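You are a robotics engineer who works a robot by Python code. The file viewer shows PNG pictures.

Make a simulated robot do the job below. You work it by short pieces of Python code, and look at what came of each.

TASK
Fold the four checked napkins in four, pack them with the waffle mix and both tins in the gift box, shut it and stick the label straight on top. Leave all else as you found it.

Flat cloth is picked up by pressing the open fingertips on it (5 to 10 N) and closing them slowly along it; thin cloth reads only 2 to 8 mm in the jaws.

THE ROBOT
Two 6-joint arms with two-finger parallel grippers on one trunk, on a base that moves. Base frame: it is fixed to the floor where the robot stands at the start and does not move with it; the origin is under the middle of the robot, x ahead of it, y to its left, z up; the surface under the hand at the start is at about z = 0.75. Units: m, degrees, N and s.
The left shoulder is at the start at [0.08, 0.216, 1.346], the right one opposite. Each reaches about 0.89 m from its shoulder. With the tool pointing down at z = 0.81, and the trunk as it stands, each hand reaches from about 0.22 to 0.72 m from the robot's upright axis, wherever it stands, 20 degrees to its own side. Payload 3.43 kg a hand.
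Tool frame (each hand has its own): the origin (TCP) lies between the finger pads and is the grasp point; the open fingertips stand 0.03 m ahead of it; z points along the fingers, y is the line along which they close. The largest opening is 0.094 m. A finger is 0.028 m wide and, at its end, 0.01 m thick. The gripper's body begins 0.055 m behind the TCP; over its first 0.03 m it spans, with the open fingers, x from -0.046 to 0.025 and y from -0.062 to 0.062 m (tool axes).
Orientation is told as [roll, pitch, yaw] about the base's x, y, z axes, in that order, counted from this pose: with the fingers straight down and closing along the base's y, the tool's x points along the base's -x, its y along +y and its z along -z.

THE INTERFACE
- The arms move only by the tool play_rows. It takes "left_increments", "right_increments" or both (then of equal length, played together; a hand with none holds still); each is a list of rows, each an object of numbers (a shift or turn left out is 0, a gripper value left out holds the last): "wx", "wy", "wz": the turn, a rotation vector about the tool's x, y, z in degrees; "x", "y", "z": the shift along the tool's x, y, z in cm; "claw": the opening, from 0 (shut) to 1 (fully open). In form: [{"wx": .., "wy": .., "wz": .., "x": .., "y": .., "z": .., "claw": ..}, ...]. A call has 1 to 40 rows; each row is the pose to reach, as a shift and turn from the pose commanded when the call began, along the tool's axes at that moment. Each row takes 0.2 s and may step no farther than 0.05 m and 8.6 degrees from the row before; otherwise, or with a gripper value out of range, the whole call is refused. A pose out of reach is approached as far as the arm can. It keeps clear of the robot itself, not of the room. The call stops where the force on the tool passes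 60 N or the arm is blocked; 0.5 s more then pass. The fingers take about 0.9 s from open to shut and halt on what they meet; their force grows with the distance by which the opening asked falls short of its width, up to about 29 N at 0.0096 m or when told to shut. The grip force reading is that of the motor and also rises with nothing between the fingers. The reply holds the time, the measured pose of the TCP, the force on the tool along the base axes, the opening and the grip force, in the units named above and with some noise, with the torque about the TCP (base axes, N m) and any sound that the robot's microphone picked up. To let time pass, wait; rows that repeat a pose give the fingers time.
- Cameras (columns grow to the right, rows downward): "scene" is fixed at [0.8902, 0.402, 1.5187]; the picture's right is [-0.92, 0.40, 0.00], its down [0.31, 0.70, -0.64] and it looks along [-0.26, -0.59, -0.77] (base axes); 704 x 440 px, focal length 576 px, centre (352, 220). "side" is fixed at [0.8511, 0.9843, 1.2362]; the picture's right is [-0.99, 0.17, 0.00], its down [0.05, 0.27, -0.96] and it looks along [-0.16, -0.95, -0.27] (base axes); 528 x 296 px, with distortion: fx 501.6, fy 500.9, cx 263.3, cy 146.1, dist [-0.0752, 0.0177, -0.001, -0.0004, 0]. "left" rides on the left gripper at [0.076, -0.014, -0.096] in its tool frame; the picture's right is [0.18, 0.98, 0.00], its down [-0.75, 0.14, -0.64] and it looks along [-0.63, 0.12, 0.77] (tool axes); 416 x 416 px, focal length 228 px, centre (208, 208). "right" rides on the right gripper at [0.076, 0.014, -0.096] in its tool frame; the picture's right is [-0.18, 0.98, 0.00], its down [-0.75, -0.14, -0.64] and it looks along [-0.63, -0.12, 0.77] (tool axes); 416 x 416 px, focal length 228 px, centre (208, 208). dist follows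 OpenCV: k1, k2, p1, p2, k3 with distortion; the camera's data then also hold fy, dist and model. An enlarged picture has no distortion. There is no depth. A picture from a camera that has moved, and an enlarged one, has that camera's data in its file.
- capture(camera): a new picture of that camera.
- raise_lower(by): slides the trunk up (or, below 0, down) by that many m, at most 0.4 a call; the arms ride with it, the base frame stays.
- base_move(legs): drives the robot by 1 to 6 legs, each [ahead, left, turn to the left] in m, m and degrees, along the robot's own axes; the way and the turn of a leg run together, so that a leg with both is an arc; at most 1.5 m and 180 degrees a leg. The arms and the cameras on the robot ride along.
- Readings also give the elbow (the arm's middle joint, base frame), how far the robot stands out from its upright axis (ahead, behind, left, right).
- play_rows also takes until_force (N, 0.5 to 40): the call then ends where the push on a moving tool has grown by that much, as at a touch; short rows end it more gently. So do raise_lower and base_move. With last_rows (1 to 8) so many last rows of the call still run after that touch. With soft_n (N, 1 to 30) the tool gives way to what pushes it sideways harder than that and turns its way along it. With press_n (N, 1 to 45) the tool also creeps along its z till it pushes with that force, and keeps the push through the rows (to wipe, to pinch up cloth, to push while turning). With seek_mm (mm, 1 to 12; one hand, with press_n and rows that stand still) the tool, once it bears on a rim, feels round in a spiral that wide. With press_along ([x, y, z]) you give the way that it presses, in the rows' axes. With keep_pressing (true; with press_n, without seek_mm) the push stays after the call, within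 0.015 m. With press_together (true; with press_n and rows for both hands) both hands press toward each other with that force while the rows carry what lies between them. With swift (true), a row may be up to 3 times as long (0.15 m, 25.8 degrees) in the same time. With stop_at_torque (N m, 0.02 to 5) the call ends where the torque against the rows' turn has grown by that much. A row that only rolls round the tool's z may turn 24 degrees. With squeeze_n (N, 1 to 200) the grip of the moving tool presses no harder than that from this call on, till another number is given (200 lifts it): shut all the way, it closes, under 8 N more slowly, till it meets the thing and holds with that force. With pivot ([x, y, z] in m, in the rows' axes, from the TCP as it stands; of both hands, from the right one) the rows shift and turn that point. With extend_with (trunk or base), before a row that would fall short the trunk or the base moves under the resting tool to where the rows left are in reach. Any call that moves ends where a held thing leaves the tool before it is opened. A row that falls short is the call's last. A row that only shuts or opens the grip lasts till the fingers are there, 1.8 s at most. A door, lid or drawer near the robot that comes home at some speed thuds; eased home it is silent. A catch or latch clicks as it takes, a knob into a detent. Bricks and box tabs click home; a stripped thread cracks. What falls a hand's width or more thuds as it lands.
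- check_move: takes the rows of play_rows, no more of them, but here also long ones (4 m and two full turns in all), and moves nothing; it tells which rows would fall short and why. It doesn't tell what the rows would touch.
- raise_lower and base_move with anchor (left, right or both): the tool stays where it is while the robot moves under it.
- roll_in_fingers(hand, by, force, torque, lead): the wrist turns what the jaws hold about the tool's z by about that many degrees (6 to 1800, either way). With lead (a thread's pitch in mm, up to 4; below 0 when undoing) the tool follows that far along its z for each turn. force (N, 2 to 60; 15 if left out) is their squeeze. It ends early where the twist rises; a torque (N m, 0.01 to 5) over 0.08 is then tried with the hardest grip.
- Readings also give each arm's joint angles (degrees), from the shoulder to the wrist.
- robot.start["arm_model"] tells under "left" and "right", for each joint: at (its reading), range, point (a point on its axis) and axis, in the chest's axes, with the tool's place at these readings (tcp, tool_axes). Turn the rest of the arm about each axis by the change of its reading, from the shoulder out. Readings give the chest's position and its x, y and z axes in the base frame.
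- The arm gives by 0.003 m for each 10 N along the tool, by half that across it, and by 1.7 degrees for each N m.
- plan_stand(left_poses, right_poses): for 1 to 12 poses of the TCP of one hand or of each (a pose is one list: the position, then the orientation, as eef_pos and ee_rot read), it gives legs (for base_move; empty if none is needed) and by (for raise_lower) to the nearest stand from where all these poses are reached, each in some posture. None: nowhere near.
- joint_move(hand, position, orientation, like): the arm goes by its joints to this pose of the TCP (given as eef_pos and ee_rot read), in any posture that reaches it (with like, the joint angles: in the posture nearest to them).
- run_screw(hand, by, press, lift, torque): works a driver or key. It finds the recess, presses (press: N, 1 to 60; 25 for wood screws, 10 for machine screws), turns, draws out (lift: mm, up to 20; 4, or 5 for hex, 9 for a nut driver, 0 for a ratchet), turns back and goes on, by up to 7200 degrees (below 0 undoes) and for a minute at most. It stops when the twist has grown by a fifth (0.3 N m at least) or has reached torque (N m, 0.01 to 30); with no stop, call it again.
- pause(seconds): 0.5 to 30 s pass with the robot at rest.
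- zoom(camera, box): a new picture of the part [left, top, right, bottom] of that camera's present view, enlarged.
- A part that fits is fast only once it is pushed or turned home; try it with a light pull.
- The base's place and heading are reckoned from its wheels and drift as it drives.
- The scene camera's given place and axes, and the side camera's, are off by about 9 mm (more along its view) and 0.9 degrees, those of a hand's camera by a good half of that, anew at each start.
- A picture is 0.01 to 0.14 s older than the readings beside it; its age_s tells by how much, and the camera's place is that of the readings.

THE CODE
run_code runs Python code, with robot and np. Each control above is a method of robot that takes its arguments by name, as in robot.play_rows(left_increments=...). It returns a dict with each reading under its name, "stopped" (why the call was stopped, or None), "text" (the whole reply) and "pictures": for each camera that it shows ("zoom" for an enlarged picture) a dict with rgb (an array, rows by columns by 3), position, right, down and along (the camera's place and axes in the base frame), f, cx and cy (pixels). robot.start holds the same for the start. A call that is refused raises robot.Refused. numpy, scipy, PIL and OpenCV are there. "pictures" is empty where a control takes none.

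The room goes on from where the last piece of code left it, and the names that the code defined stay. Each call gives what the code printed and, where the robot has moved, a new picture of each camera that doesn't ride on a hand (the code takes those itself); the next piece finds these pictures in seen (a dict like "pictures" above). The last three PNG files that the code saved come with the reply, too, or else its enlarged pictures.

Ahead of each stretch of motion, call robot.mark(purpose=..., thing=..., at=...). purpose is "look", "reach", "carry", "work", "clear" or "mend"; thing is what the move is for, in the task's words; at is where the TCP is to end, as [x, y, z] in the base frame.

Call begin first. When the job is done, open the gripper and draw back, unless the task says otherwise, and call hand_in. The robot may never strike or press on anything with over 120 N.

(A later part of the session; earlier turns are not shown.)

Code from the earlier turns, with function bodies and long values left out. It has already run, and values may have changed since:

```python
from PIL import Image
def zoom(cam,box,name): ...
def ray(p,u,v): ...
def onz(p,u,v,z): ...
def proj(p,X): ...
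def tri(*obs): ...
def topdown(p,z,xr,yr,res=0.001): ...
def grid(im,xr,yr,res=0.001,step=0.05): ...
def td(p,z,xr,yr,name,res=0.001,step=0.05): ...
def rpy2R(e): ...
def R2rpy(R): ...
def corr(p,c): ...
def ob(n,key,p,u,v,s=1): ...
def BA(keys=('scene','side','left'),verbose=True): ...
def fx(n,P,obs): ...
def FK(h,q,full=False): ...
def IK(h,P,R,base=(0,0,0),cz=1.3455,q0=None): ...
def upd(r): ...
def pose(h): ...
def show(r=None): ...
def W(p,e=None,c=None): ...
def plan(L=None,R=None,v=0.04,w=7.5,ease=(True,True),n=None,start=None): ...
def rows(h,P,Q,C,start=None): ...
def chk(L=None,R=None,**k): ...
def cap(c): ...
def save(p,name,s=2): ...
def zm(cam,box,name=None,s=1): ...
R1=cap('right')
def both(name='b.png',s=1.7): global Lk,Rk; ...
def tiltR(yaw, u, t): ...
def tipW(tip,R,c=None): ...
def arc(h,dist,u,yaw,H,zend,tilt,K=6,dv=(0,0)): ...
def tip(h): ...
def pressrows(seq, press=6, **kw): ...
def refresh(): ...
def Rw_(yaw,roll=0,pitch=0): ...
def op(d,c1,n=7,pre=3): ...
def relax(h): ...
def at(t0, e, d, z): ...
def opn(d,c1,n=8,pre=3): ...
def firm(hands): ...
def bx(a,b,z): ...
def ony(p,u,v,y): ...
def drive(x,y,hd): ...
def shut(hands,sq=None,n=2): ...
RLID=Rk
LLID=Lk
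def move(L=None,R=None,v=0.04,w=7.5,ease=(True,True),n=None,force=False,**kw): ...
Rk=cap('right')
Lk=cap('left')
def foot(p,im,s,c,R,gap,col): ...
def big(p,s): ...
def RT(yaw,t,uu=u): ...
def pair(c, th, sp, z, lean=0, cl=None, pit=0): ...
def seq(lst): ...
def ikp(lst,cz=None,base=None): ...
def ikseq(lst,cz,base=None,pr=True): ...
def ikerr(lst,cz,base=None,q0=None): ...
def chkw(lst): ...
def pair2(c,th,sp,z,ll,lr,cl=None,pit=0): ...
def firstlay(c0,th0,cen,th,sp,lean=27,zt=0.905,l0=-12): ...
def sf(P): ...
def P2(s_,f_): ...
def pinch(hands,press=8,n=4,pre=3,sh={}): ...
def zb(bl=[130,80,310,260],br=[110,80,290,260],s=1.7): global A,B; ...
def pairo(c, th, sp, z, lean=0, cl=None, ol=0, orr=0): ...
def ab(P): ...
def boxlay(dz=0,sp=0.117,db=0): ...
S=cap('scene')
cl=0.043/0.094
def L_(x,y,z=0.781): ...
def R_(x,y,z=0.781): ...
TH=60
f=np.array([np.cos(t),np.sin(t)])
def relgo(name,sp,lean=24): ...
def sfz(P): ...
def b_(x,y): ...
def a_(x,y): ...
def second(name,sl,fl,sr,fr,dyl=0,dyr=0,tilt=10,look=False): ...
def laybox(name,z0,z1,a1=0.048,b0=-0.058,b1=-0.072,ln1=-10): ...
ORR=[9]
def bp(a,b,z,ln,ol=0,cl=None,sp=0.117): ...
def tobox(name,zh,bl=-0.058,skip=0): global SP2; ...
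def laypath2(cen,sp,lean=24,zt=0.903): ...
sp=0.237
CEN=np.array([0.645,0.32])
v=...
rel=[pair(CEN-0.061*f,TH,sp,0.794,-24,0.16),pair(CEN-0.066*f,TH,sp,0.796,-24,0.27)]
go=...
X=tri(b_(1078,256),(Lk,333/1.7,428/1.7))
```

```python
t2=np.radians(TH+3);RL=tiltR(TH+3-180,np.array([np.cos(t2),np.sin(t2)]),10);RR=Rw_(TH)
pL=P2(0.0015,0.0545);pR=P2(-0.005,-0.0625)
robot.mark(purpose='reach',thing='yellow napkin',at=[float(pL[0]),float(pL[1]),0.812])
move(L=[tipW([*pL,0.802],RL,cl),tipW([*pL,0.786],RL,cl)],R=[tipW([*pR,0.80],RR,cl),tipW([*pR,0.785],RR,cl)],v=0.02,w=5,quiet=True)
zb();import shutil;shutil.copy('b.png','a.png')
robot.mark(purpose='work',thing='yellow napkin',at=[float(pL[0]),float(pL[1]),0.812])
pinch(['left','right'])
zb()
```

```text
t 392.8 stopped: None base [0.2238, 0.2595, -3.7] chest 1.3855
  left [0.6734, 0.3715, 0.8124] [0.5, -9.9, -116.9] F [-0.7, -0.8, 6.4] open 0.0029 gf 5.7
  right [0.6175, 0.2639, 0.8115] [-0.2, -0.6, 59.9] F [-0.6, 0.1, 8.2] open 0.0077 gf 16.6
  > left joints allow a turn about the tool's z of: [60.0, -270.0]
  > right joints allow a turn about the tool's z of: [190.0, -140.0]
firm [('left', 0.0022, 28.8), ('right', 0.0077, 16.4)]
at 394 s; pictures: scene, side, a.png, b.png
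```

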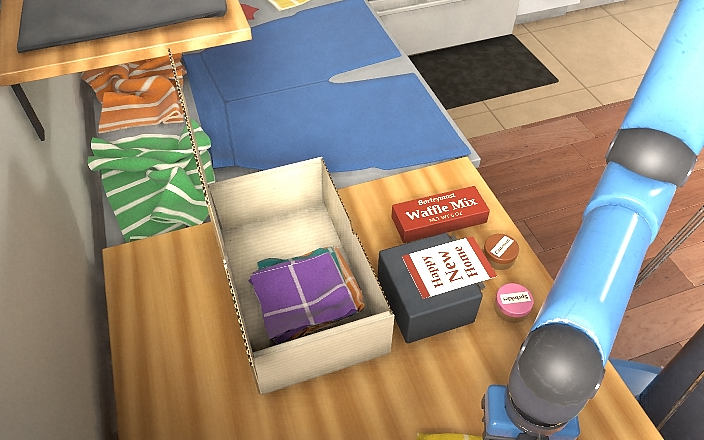

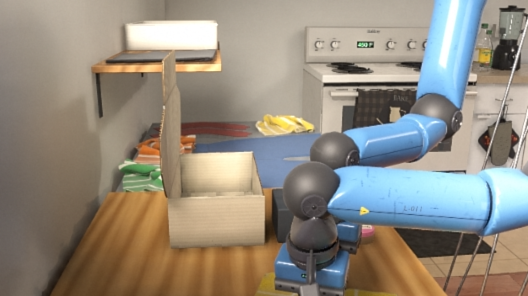

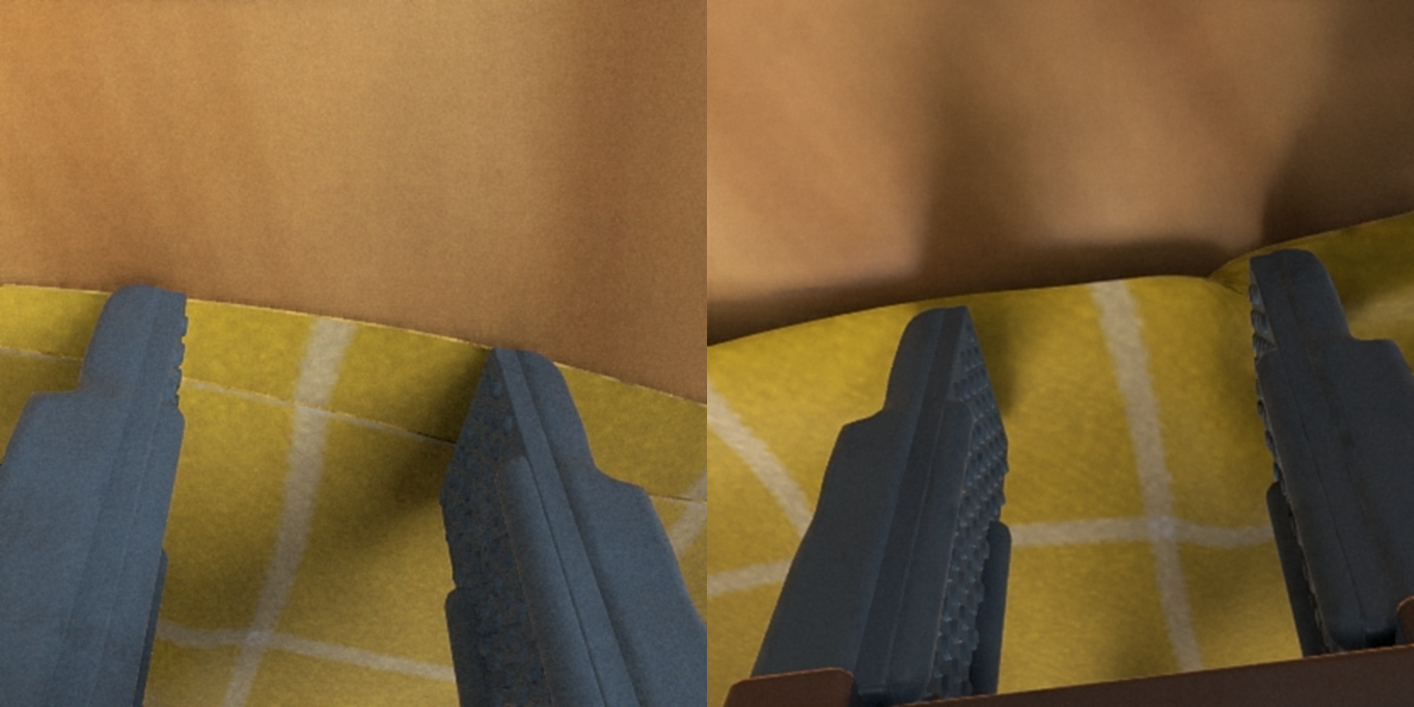

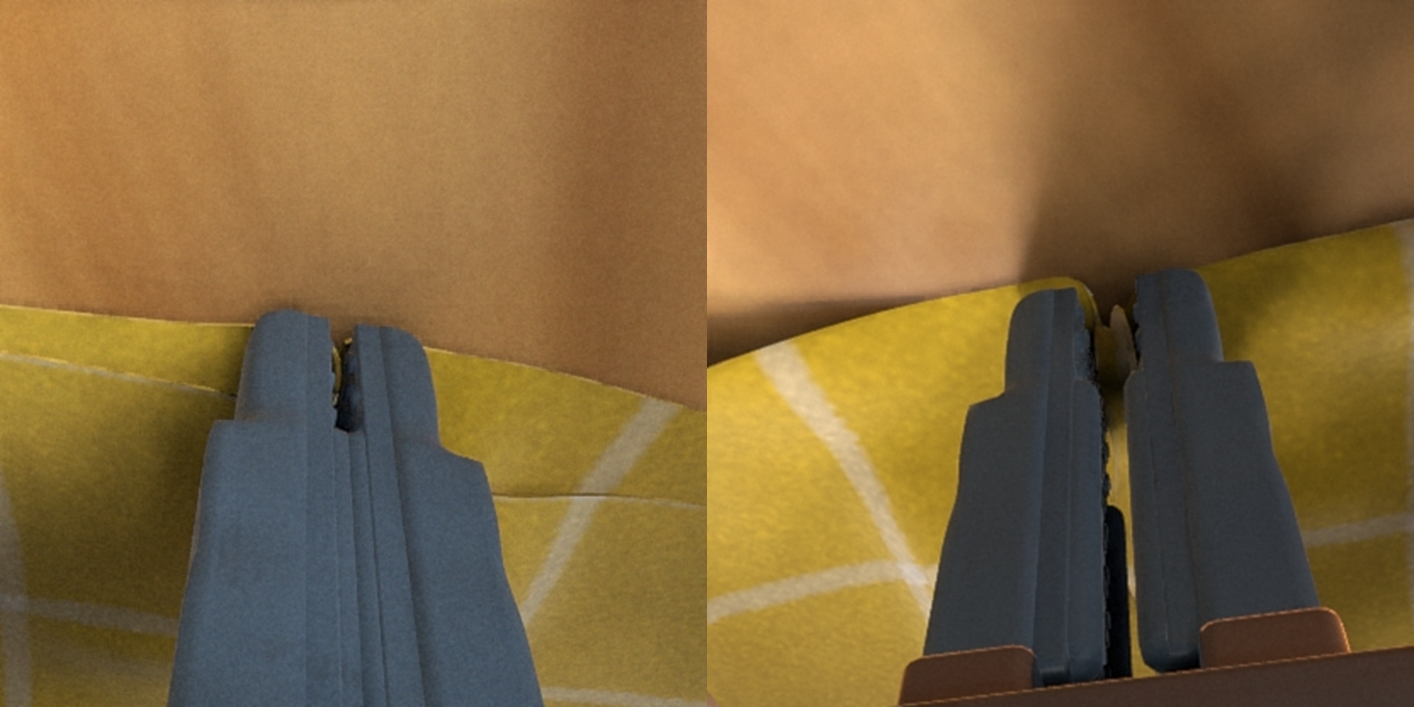

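```python
ORR[0]=2
SP2=float(np.linalg.norm(tip('left')[:2]-tip('right')[:2]))+0.0005;c0=(tip('left')+tip('right'))[:2]/2;th=TH-90;print(SP2)
bl=-0.060
v=[pairo(c0,th,SP2,0.82,-2,None,8,0),pairo(c0,th+2,SP2,0.88,-8,None,6,1),pairo(c0+[0.015,-0.01],th+8,SP2,0.95,-22,None,4,2),
   pairo([0.72,0.22],-12,SP2,1.015,-38,None,3,2),pairo([0.78,0.10],-6,SP2,1.025,-42,None,2,2),bp(0.13,bl,1.014,-42,2,None,SP2),bp(0.153,bl,0.97,-41,2,None,SP2),bp(0.168,bl,0.935,-40,2,None,SP2)]
robot.mark(purpose='carry',thing='yellow napkin',at=[float(x) for x in v[-1][0][0]])
move(*seq(v),v=[0.018,0.028,0.035,0.04,0.04,0.035,0.03,0.025],w=7)
C=zm('scene',[200,190,400,390],'c.png',1.6)
zb([40,50,280,290],[130,50,370,290])
```

```text
0.11596917481620306
t 399.0 stopped: None base [0.2238, 0.2595, -3.7] chest 1.3855
  left [0.8358, 0.0106, 0.9551] [40.1, -1.6, -95.7] F [-3.5, -3.0, 1.6] open 0.0022 gf 29.0
  right [0.829, -0.1069, 0.9585] [-39.7, -1.2, 87.3] F [-0.2, -0.2, 2.6] open 0.0082 gf 17.1
  > left joints allow a turn about the tool's z of: [130.0, -210.0]
  > right joints allow a turn about the tool's z of: [270.0, -60.0]
at 400 s; pictures: scene, side, c.png, b.png
```

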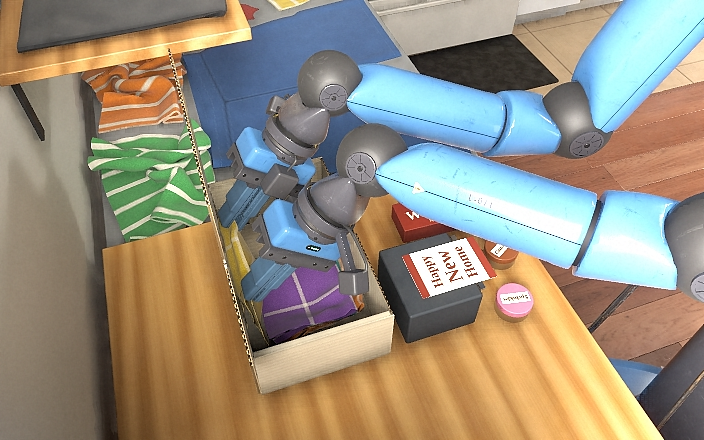

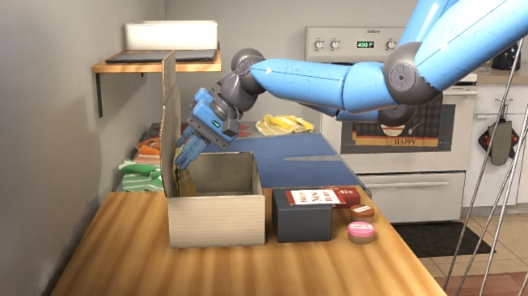

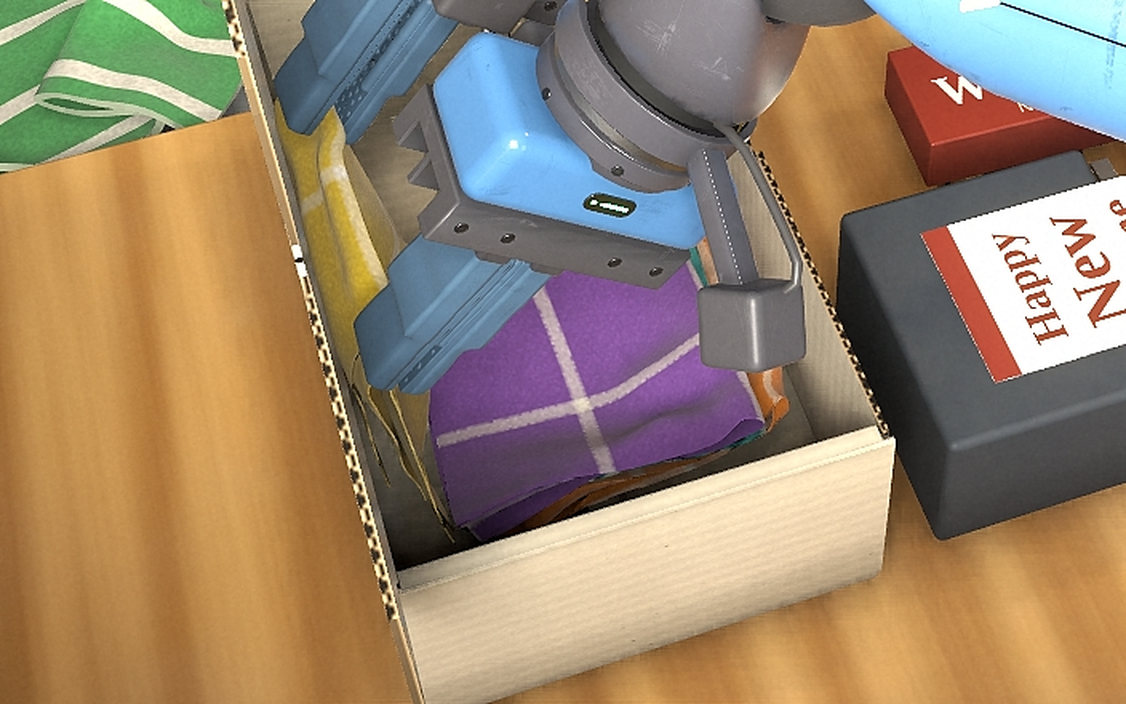

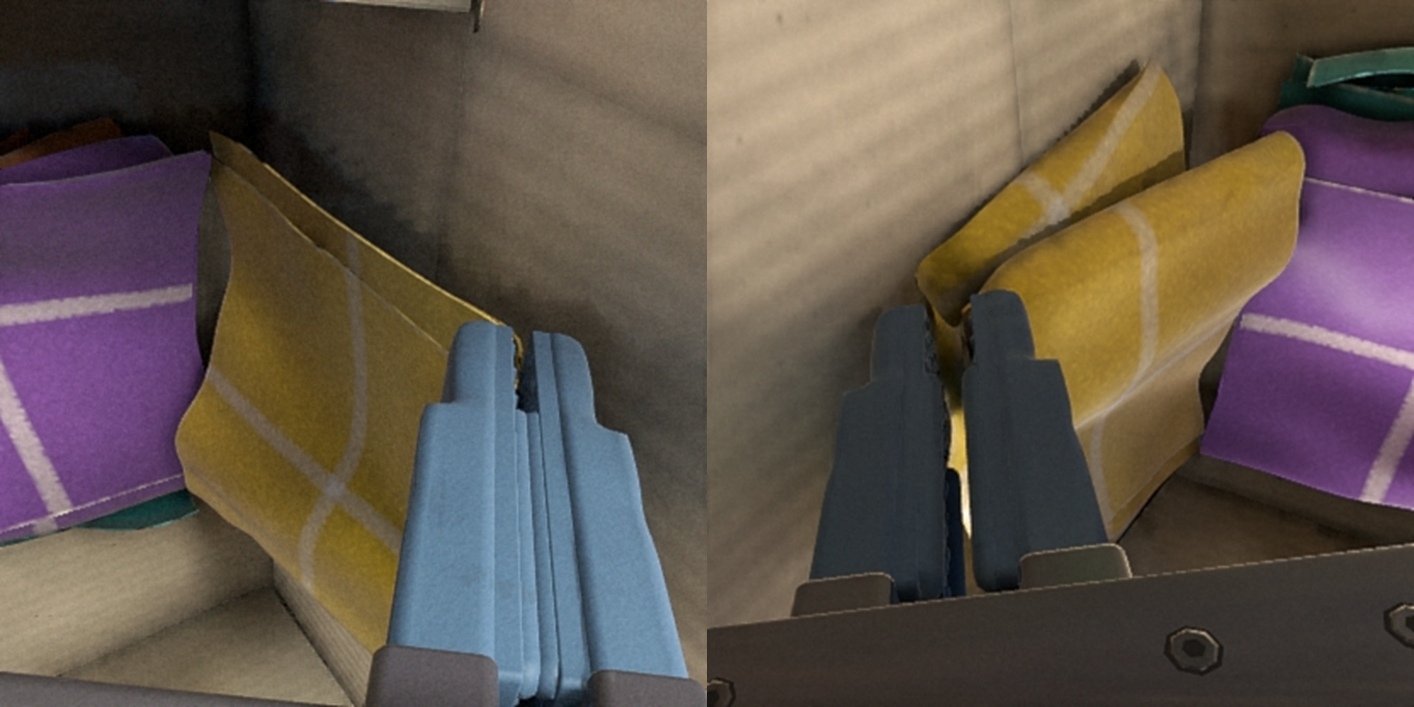

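```python
for a1,b1 in(((210,132),(1199,445)),((186,485),(1298,138)),((177,440),(1298,245)),((191,293),(1241,322))):
    X=tri(a_(*a1),b_(*b1));print(ab(X[0]),X[1])
print(ab(tip('left')),ab(tip('right')),SP2)
```

```text
(0.162, -0.0531, 0.8074) [0.0008, 0.0008]
(0.1409, -0.178, 0.8099) [0.0019, 0.0019]
(0.1366, -0.1496, 0.8158) [0.0003, 0.0003]
(0.1552, -0.1075, 0.7957) [0.0009, 0.0009]
(0.1671, -0.0598, 0.9322) (0.1687, -0.1754, 0.9354) 0.11596917481620306
at 400 s; pictures: none, as the robot has not moved
```

```python
laybox('yellow napkin',0.914,0.829,a1=0.046,b0=-0.060,b1=-0.068)
C=zm('scene',[200,190,400,390],'c.png',1.6)
both()
```

```text
t 404.7 stopped: None base [0.2238, 0.2595, -3.7] chest 1.3855
  left [0.7359, 0.0258, 0.9593] [16.9, -3.0, -94.8] F [-2.0, -1.6, -0.3] open 0.029 gf 0.0
  right [0.7267, -0.0934, 0.9593] [-17.1, -2.2, 86.1] F [-0.4, 1.9, -0.1] open 0.0269 gf 0.1
  > left joints allow a turn about the tool's z of: [120.0, -210.0]
  > right joints allow a turn about the tool's z of: [270.0, -60.0]
at 405 s; pictures: scene, side, c.png, b.png
```

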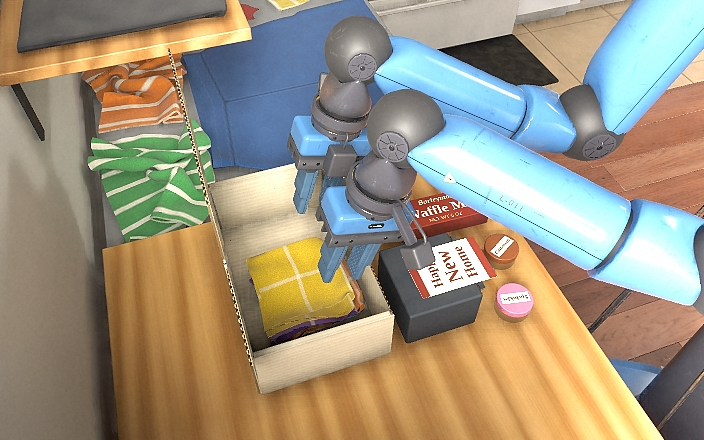

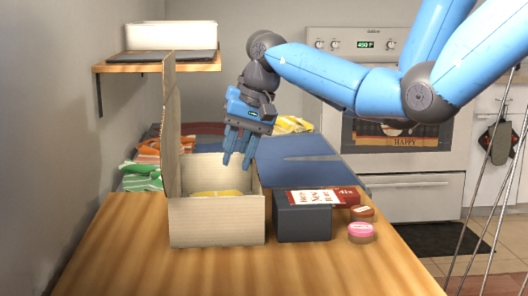

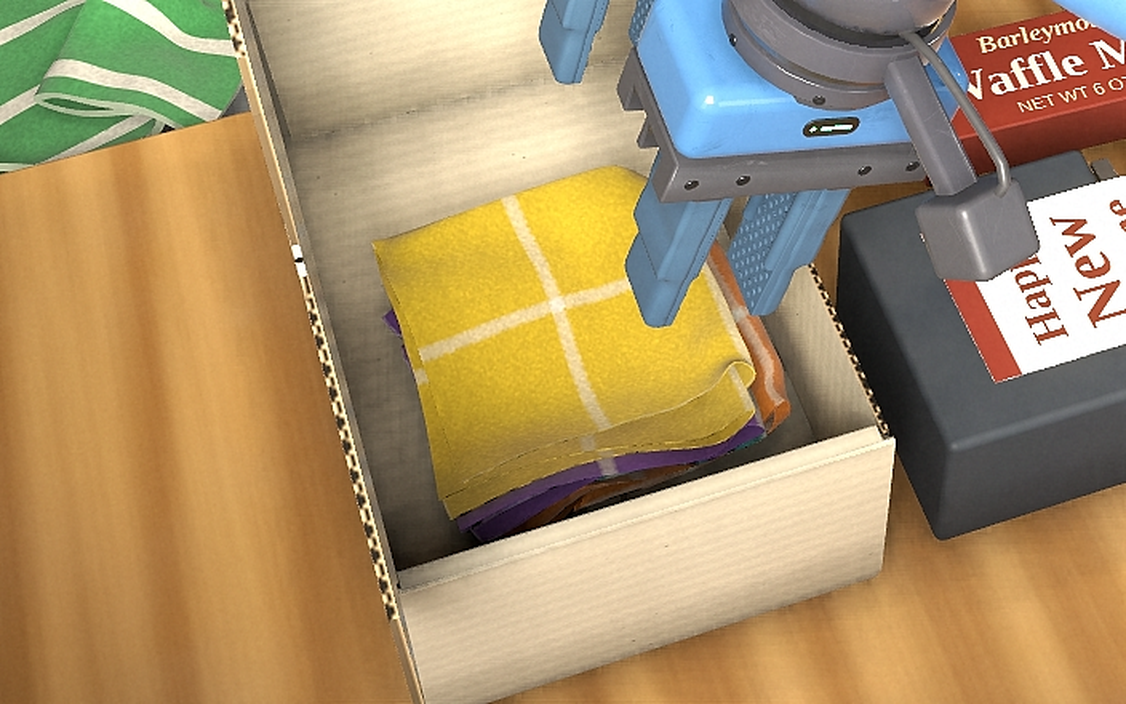

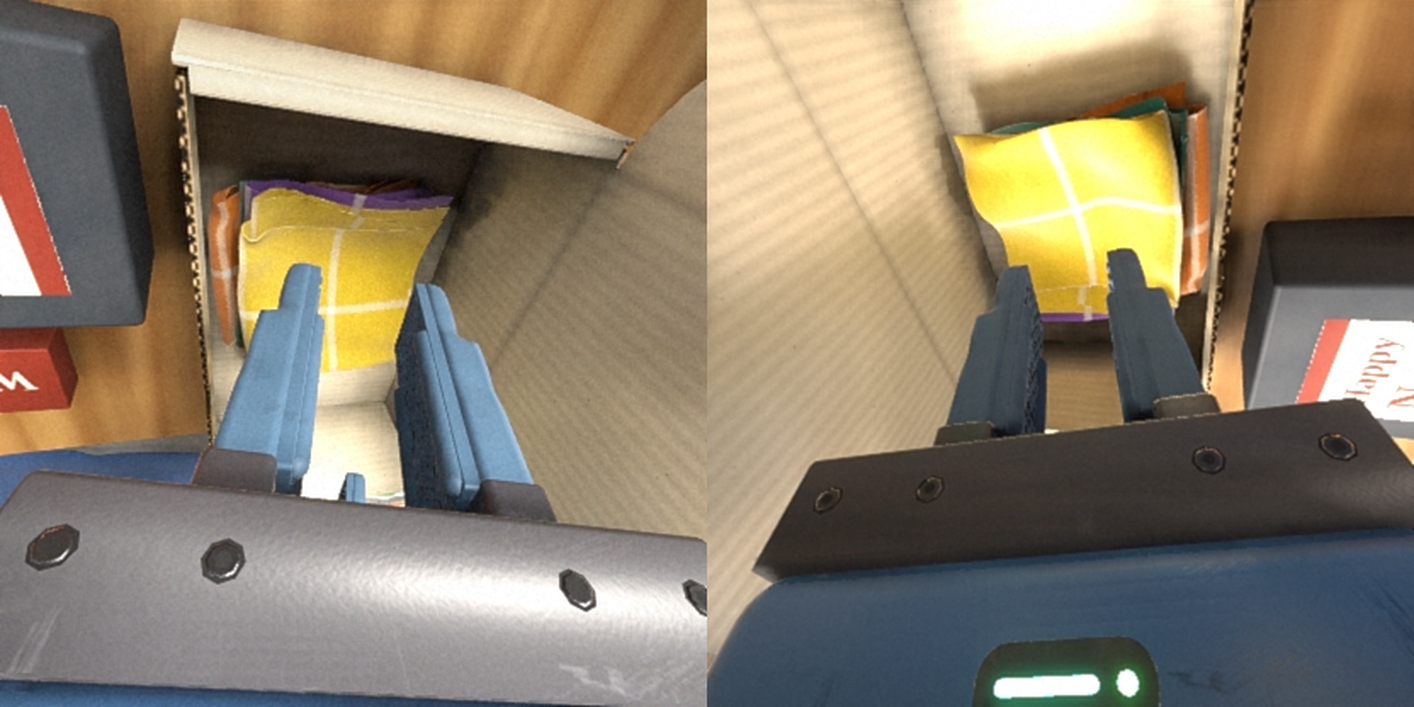

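```python
X=tri((Lk,332/1.7,311/1.7),(Rk,(1078-707)/1.7,208/1.7),(C,557/1.6,303/1.6));print('ycross',ab(X[0]),X[1])
X=tri((Lk,246/1.7,232/1.7),(C,742/1.6,362/1.6));print('yfoldL',ab(X[0]),X[1])
X=tri((Rk,(1166-707)/1.7,112/1.7),(C,615/1.6,167/1.6));print('yC?',ab(X[0]),X[1])
X=tri((Rk,(955-707)/1.7,136/1.7),(C,372/1.6,243/1.6));print('yfarR',ab(X[0]),X[1])
X=tri((Rk,(1044-707)/1.7,128/1.7),(C,510/1.6,197/1.6));print('ymidR',ab(X[0]),X[1])
Z=zm('side',[270,178,390,250],'z.png',2.4)
C=zm('scene',[440,190,560,330],'c.png',1.6)
save(R1,'a.png',2);print(R1['position'])
```

```text
ycross (0.0893, -0.1478, 0.8079) [0.001, 0.0005, 0.0009]
yfoldL (0.0274, -0.0816, 0.8238) [0.0015, 0.0015]
yC? (0.039, -0.1994, 0.8186) [0.0071, 0.0071]
yfarR (0.1563, -0.2004, 0.8133) [0.0003, 0.0003]
ymidR (0.0951, -0.1989, 0.8215) [0.0009, 0.0009]
[ 0.4858 -0.0742  1.0256]
at 405 s; pictures: z.png, c.png, a.png
```

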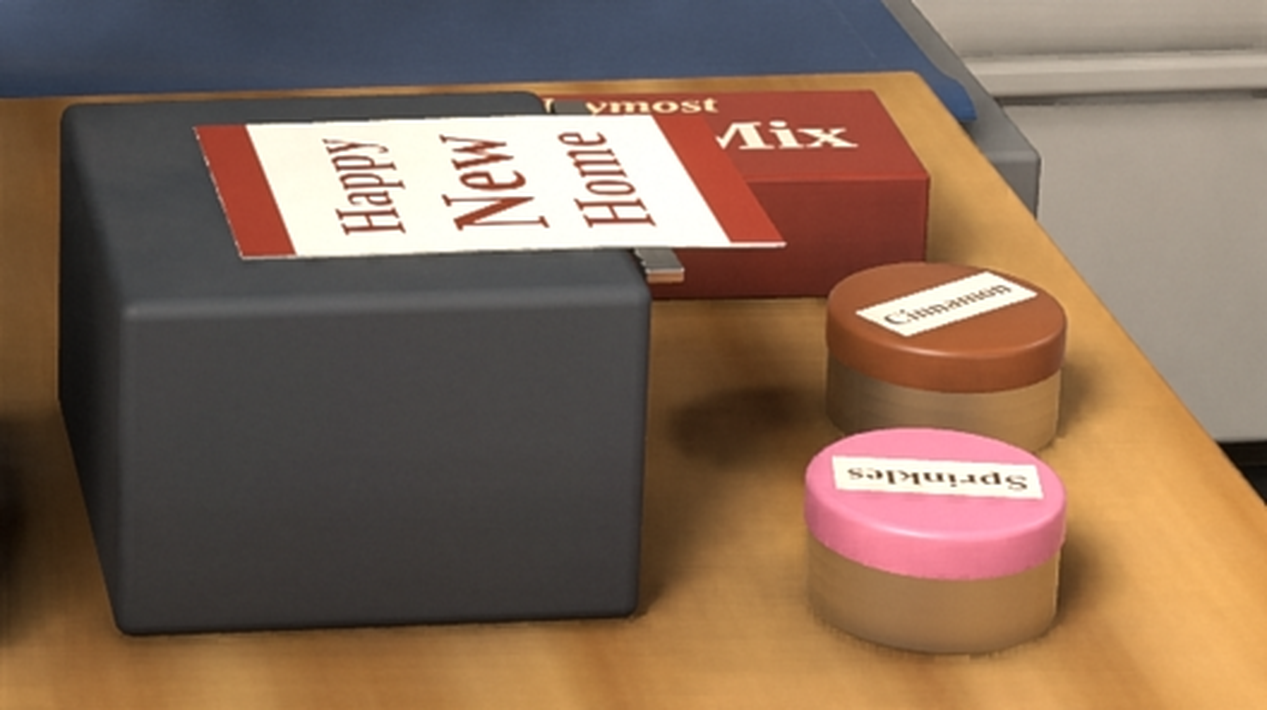

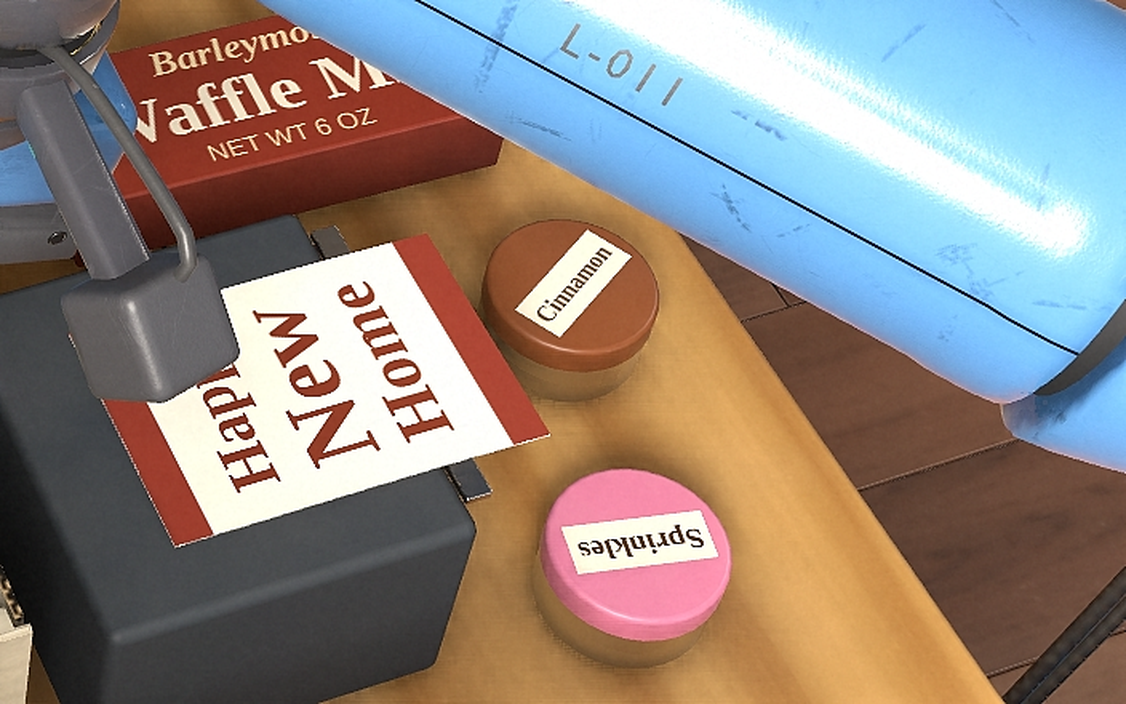

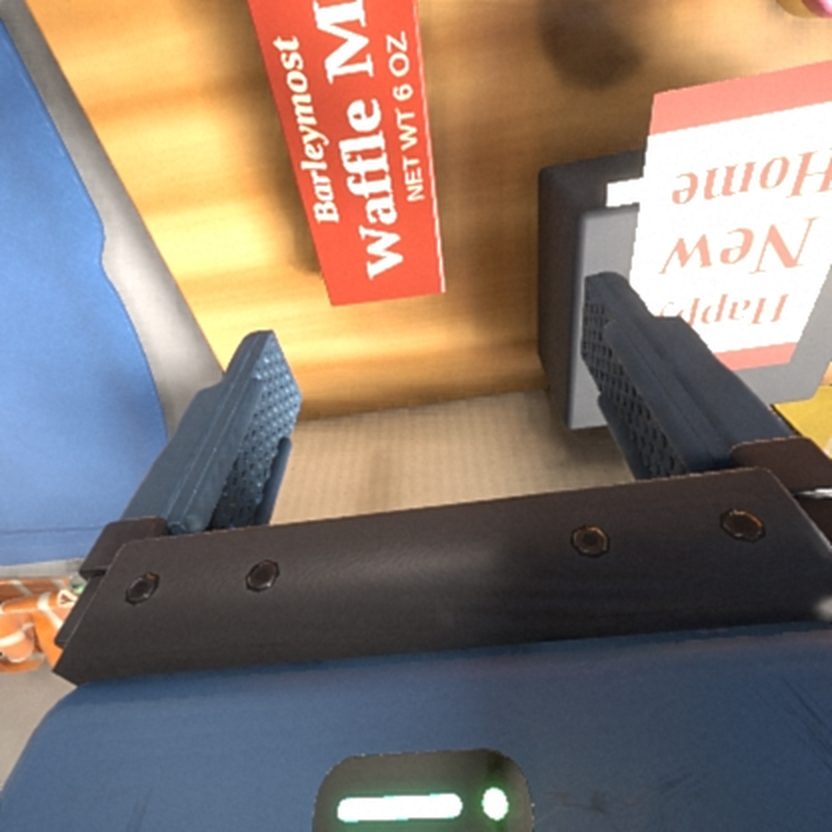

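```python
Sx=S  # earlier clear scene picture
Image.fromarray(Sx['rgb']).crop((380,175,500,250)).resize((1200,750),Image.LANCZOS).save('t.png')
print('NL',tri((Z,929/2.4,179/2.4),(Sx,489.3,208.3)));print('NR',tri((Z,877/2.4,91/2.4),(Sx,476,186)))
print('FL',tri((R1,444/2,292/2),(Sx,403,230)));print('FR',tri((R1,331/2,305/2),(Sx,391.3,204.5)))
print('base',onz(C,497/1.6,163/1.6,0.78),onz(C,330/1.6,205/1.6,0.78),onz(Z,800/2.4,296/2.4,0.78))
def circ(p,pts,s,z):
    P=np.array([onz(p,x/s,y/s,z)[:2] for x,y in pts]);A_=np.c_[2*P,np.ones(len(P))];k=np.linalg.lstsq(A_,(P**2).sum(1),rcond=None)[0];return k[:2].round(4),round(2*np.sqrt(k[2]+k[:2]@k[:2]),4)
for nm,a1,b1 in(('cin',(947,303),(573,283)),('spr',(937,478),(640,542))):
    print(nm,tri((Z,a1[0]/2.4,a1[1]/2.4),(C,b1[0]/1.6,b1[1]/1.6)))
for z in(0.81,): print(circ(C,[(484,283),(565,219),(658,290),(590,350),(510,325)],1.6,z),circ(C,[(543,540),(625,469),(731,555),(660,620),(570,600)],1.6,z))
print('label',tri((Z,786/2.4,244/2.4),(C,550/1.6,435/1.6)),tri((Z,697/2.4,113/2.4),(C,427/1.6,234/1.6)),tri((Z,242/2.4,259/2.4),(C,175/1.6,546/1.6)))
print('bar',tri((Z,684/2.4,270/2.4),(C,492/1.6,490/1.6)),'disp',tri((Z,650/2.4,290/2.4),(C,473/1.6,522/1.6)),tri((Z,122/2.4,312/2.4),(C,112/1.6,638/1.6)))
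```

```text
NL (array([ 0.4363, -0.0751,  0.808 ]), [0.0008, 0.0008])
NR (array([ 0.4324, -0.1242,  0.8124]), [0.0007, 0.0007])
FL (array([ 0.5865, -0.087 ,  0.8101]), [0.0021, 0.0021])
FR (array([ 0.5793, -0.1451,  0.8081]), [0.0018, 0.0018])
base [ 0.4382 -0.069   0.78  ] [ 0.4984 -0.0755  0.78  ] [ 0.4684 -0.0742  0.78  ]
cin (array([0.4603, 0.0005, 0.8083]), [0.0001, 0.0001])
spr (array([0.4946, 0.0883, 0.8079]), [0.0002, 0.0002])
(array([0.4622, 0.0012]), np.float64(0.0525)) (array([0.4978, 0.0895]), np.float64(0.0532))
label (array([0.5233, 0.0699, 0.8542]), [0.0001, 0.0001]) (array([ 0.5186, -0.0046,  0.8556]), [0.0004, 0.0004]) (array([0.6363, 0.0608, 0.8548]), [0.0001, 0.0001])
bar (array([0.5478, 0.0789, 0.8538]), [0.0, 0.0]) disp (array([0.5571, 0.085 , 0.8524]), [0.0003, 0.0003]) (array([0.6644, 0.0782, 0.8524]), [0.0002, 0.0002])
at 405 s; pictures: t.png
```

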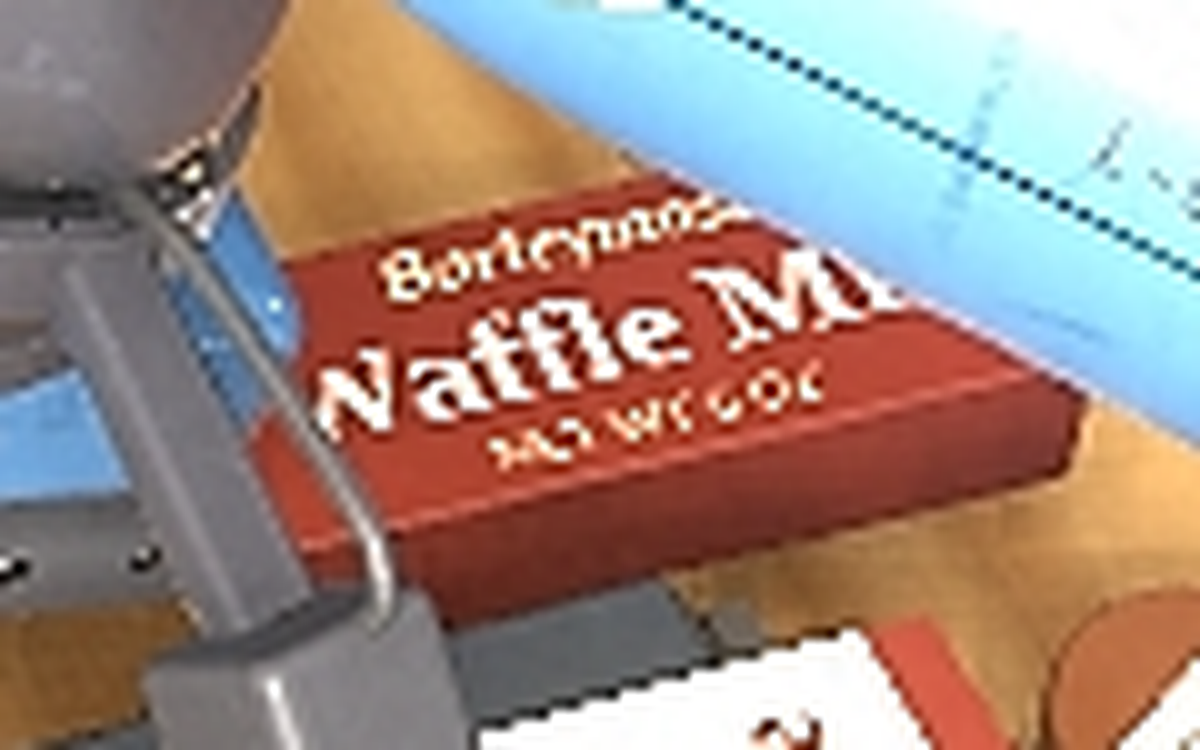

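```python
Z=zm('side',[80,20,280,250],'z.png',2.6)
C=zm('scene',[120,20,320,400],'c.png',2.2)
save(RLID,'a.png',2);
print(RLID['position'],LLID['position'])
```

```text
[0.5195 0.2396 1.1259] [0.5656 0.4219 0.8657]
at 405 s; pictures: z.png, c.png, a.png
```

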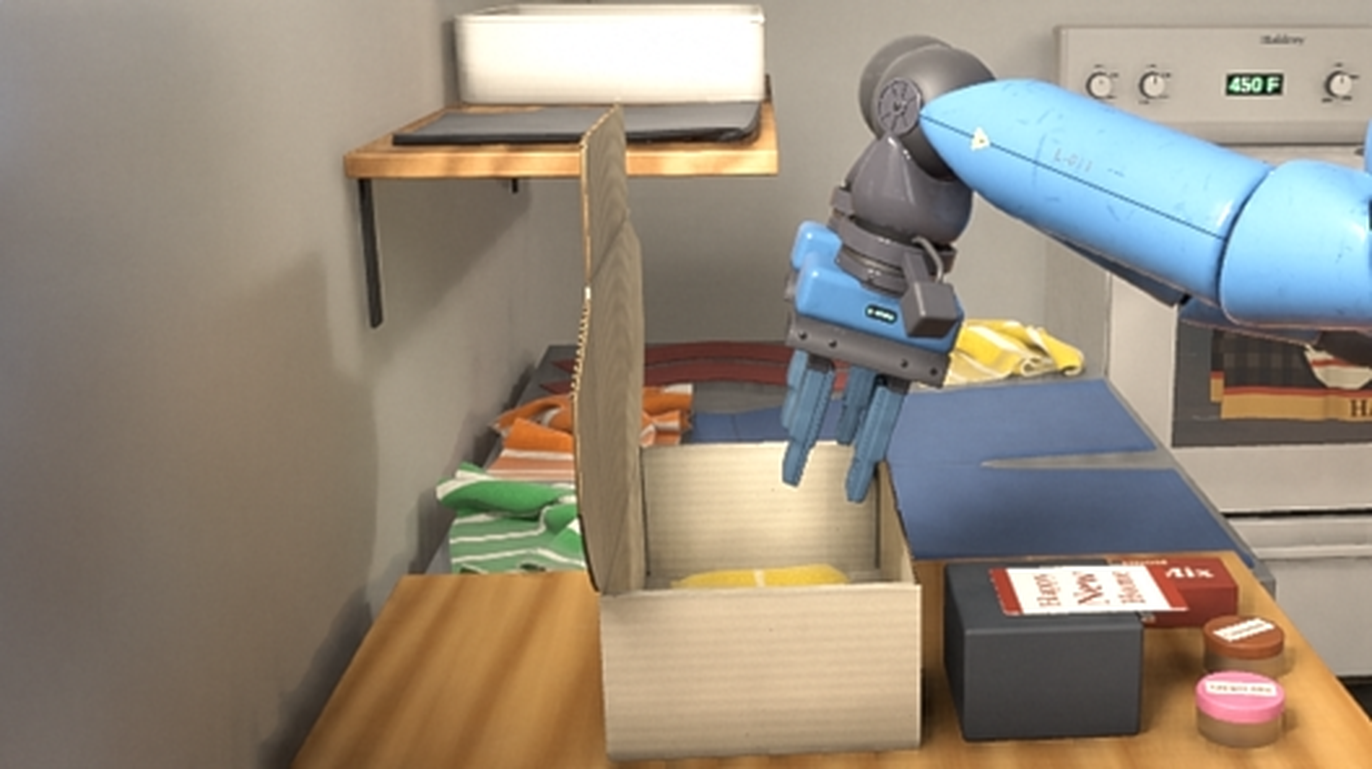

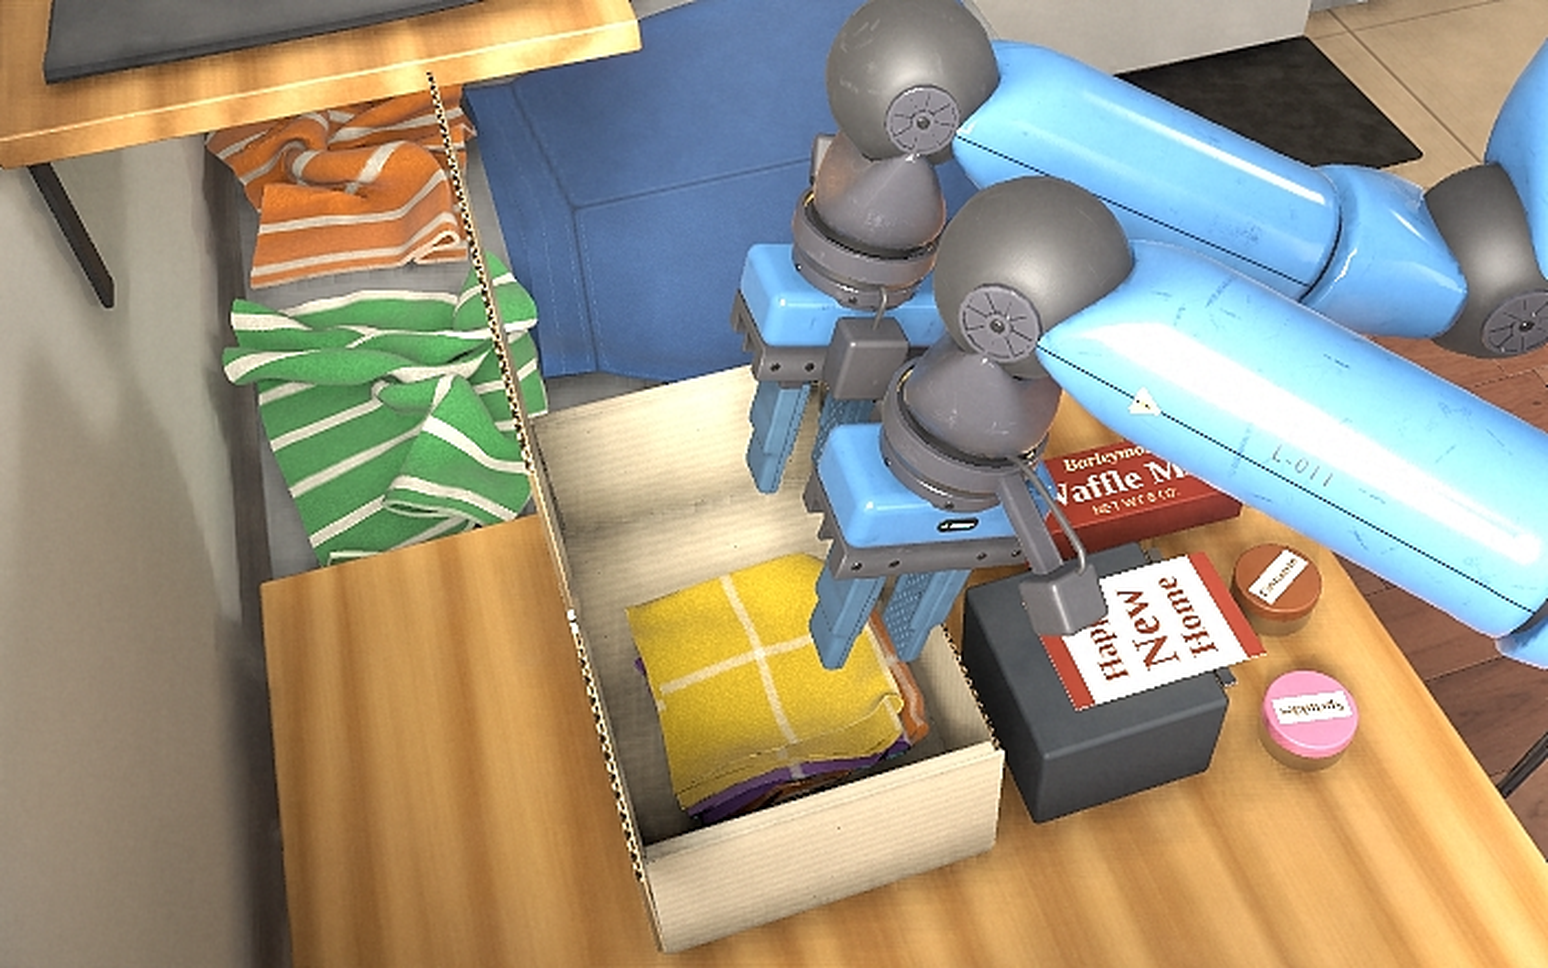

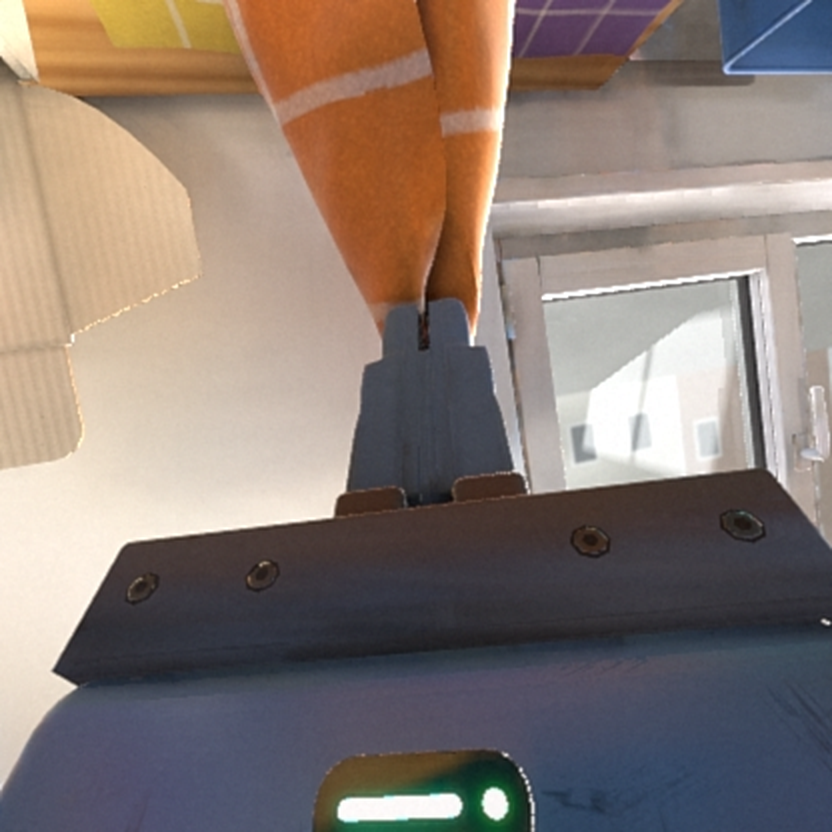

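```python
Image.fromarray(LLID['rgb']).crop((0,0,240,240)).resize((960,960),Image.LANCZOS).save('t.png')
Image.fromarray(RLID['rgb']).crop((0,20,240,260)).resize((960,960),Image.LANCZOS).save('t2.png')
```

```text
at 405 s; pictures: t.png, t2.png
```

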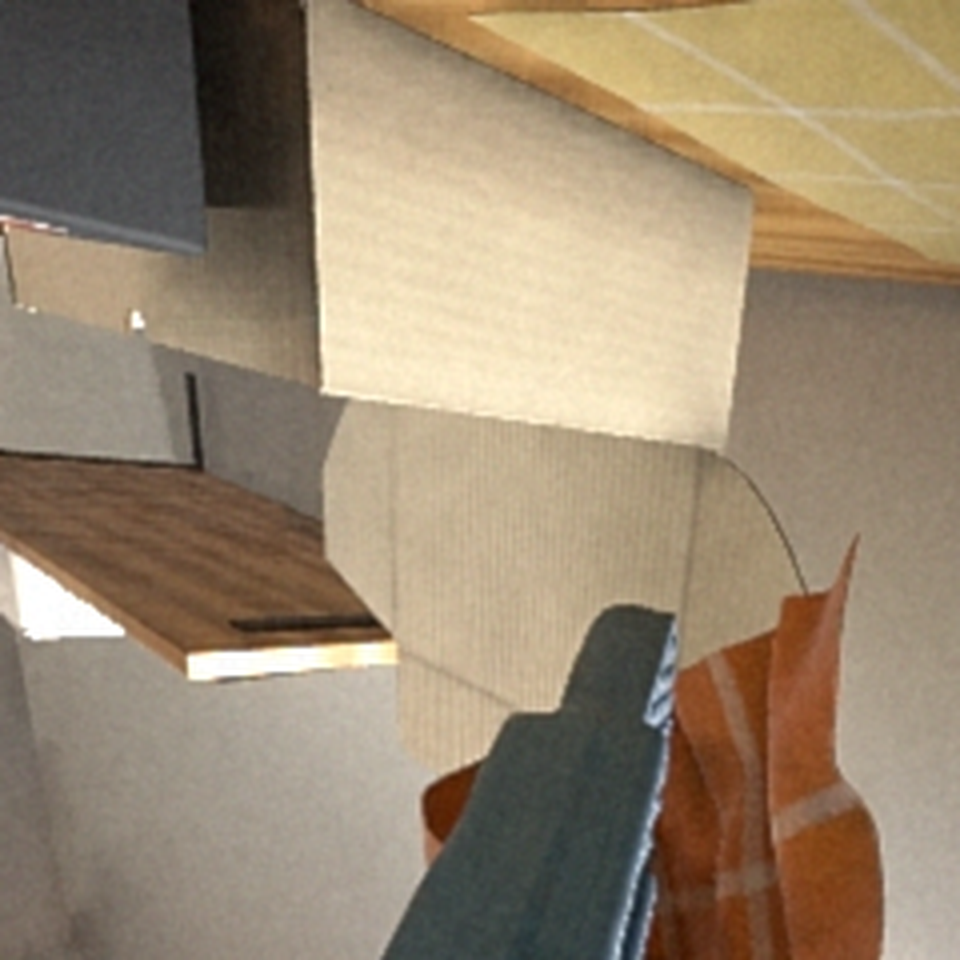

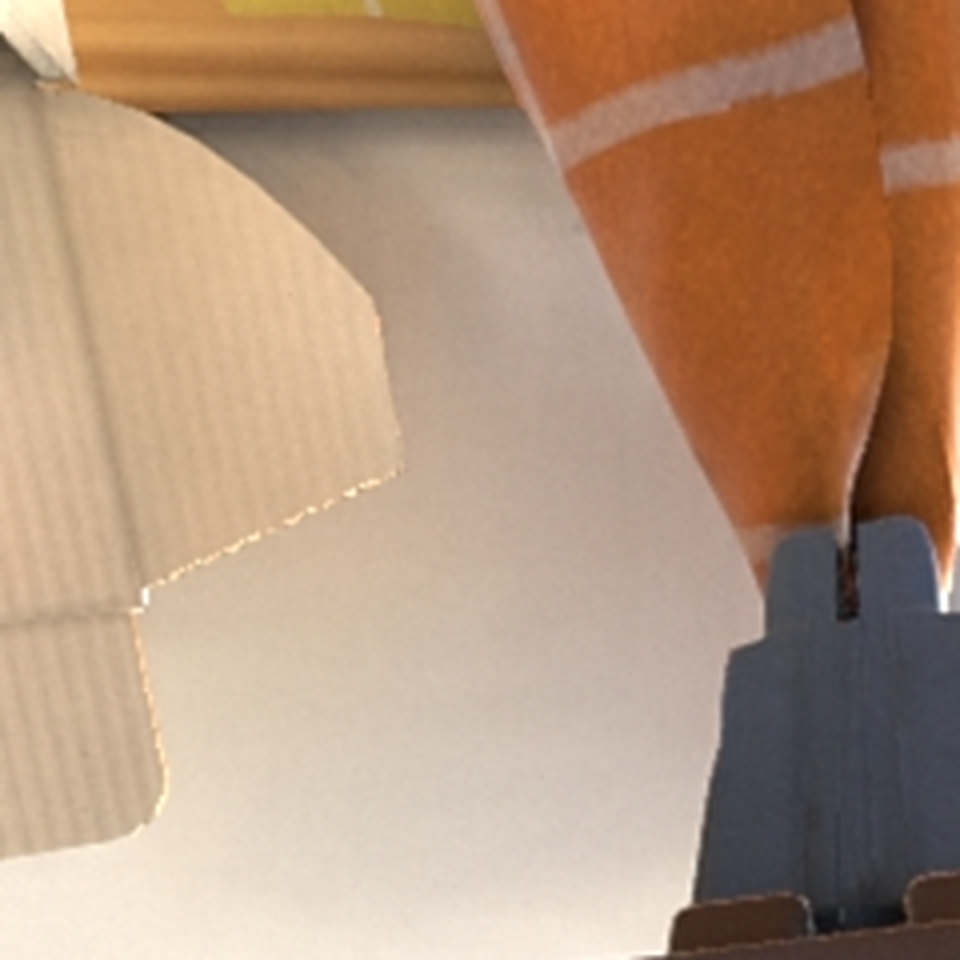

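```python
O=bx(0,0,0);EA=bx(1,0,0)-O;EB=bx(0,1,0)-O;EZ=np.array([0,0,1.])
def ona(p,u_,v_,a=0.184):
    o,d=ray(p,u_,v_);t=(a-(o-O)@EA)/(d@EA);return ab(o+t*d)
print('left wing',[ona(RLID,x/4,y/4+20)[1:] for x,y in((38,90),(100,100),(190,135),(270,198),(375,303),(402,470),(146,590),(133,610),(165,790),(135,832),(0,858),(0,622))])
print('right wing',[ona(LLID,x/4,y/4)[1:] for x,y in((345,403),(324,465),(324,558),(396,648),(398,730),(420,765),(396,420),(698,455))])
print('shelf',tri((Z,778/2.6,152/2.6),(C,637/2.2,22/2.2),(LLID,187/4,680/4)),tri((Z,778/2.6,175/2.6),(C,639/2.2,50/2.2),(LLID,187/4,653/4)))
print('lid top/corner',[ab(tri((Z,x/2.6,y/2.6),(RLID,x2/4,y2/4+20))[0]) for x,y,x2,y2 in((587,296,138,605),(575,400,402,470),(583,145,160,810))])
X=tri((Z,618/2.6,103/2.6),(C,430/2.2,73/2.2));print(ab(X[0]),X[1])
```

```text
left wing [(-0.0059, 0.8861), (0.0119, 0.8897), (0.0372, 0.9019), (0.0585, 0.9242), (0.0863, 0.9626), (0.0844, 1.023), (-0.0062, 1.0552), (-0.0115, 1.0615), (-0.0138, 1.1254), (-0.0257, 1.1383), (-0.0672, 1.1393), (-0.0515, 1.06)]
right wing [(-0.3518, 0.9152), (-0.3854, 0.9608), (-0.3919, 1.0281), (-0.2904, 1.0684), (-0.2894, 1.1303), (-0.2594, 1.1472), (-0.2861, 0.9166), (-0.0105, 0.8928)]
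shelf (array([ 0.7408, -0.2766,  1.0993]), [0.0008, 0.0016, 0.0014]) (array([ 0.7418, -0.2781,  1.0817]), [0.0014, 0.0014, 0.0004])
lid top/corner [(0.1828, -0.009, 1.0591), (0.1813, 0.085, 1.0235), (0.1815, -0.0161, 1.1359)]
(0.1831, -0.2698, 1.1423) [0.0001, 0.0001]
at 405 s; pictures: none, as the robot has not moved
```

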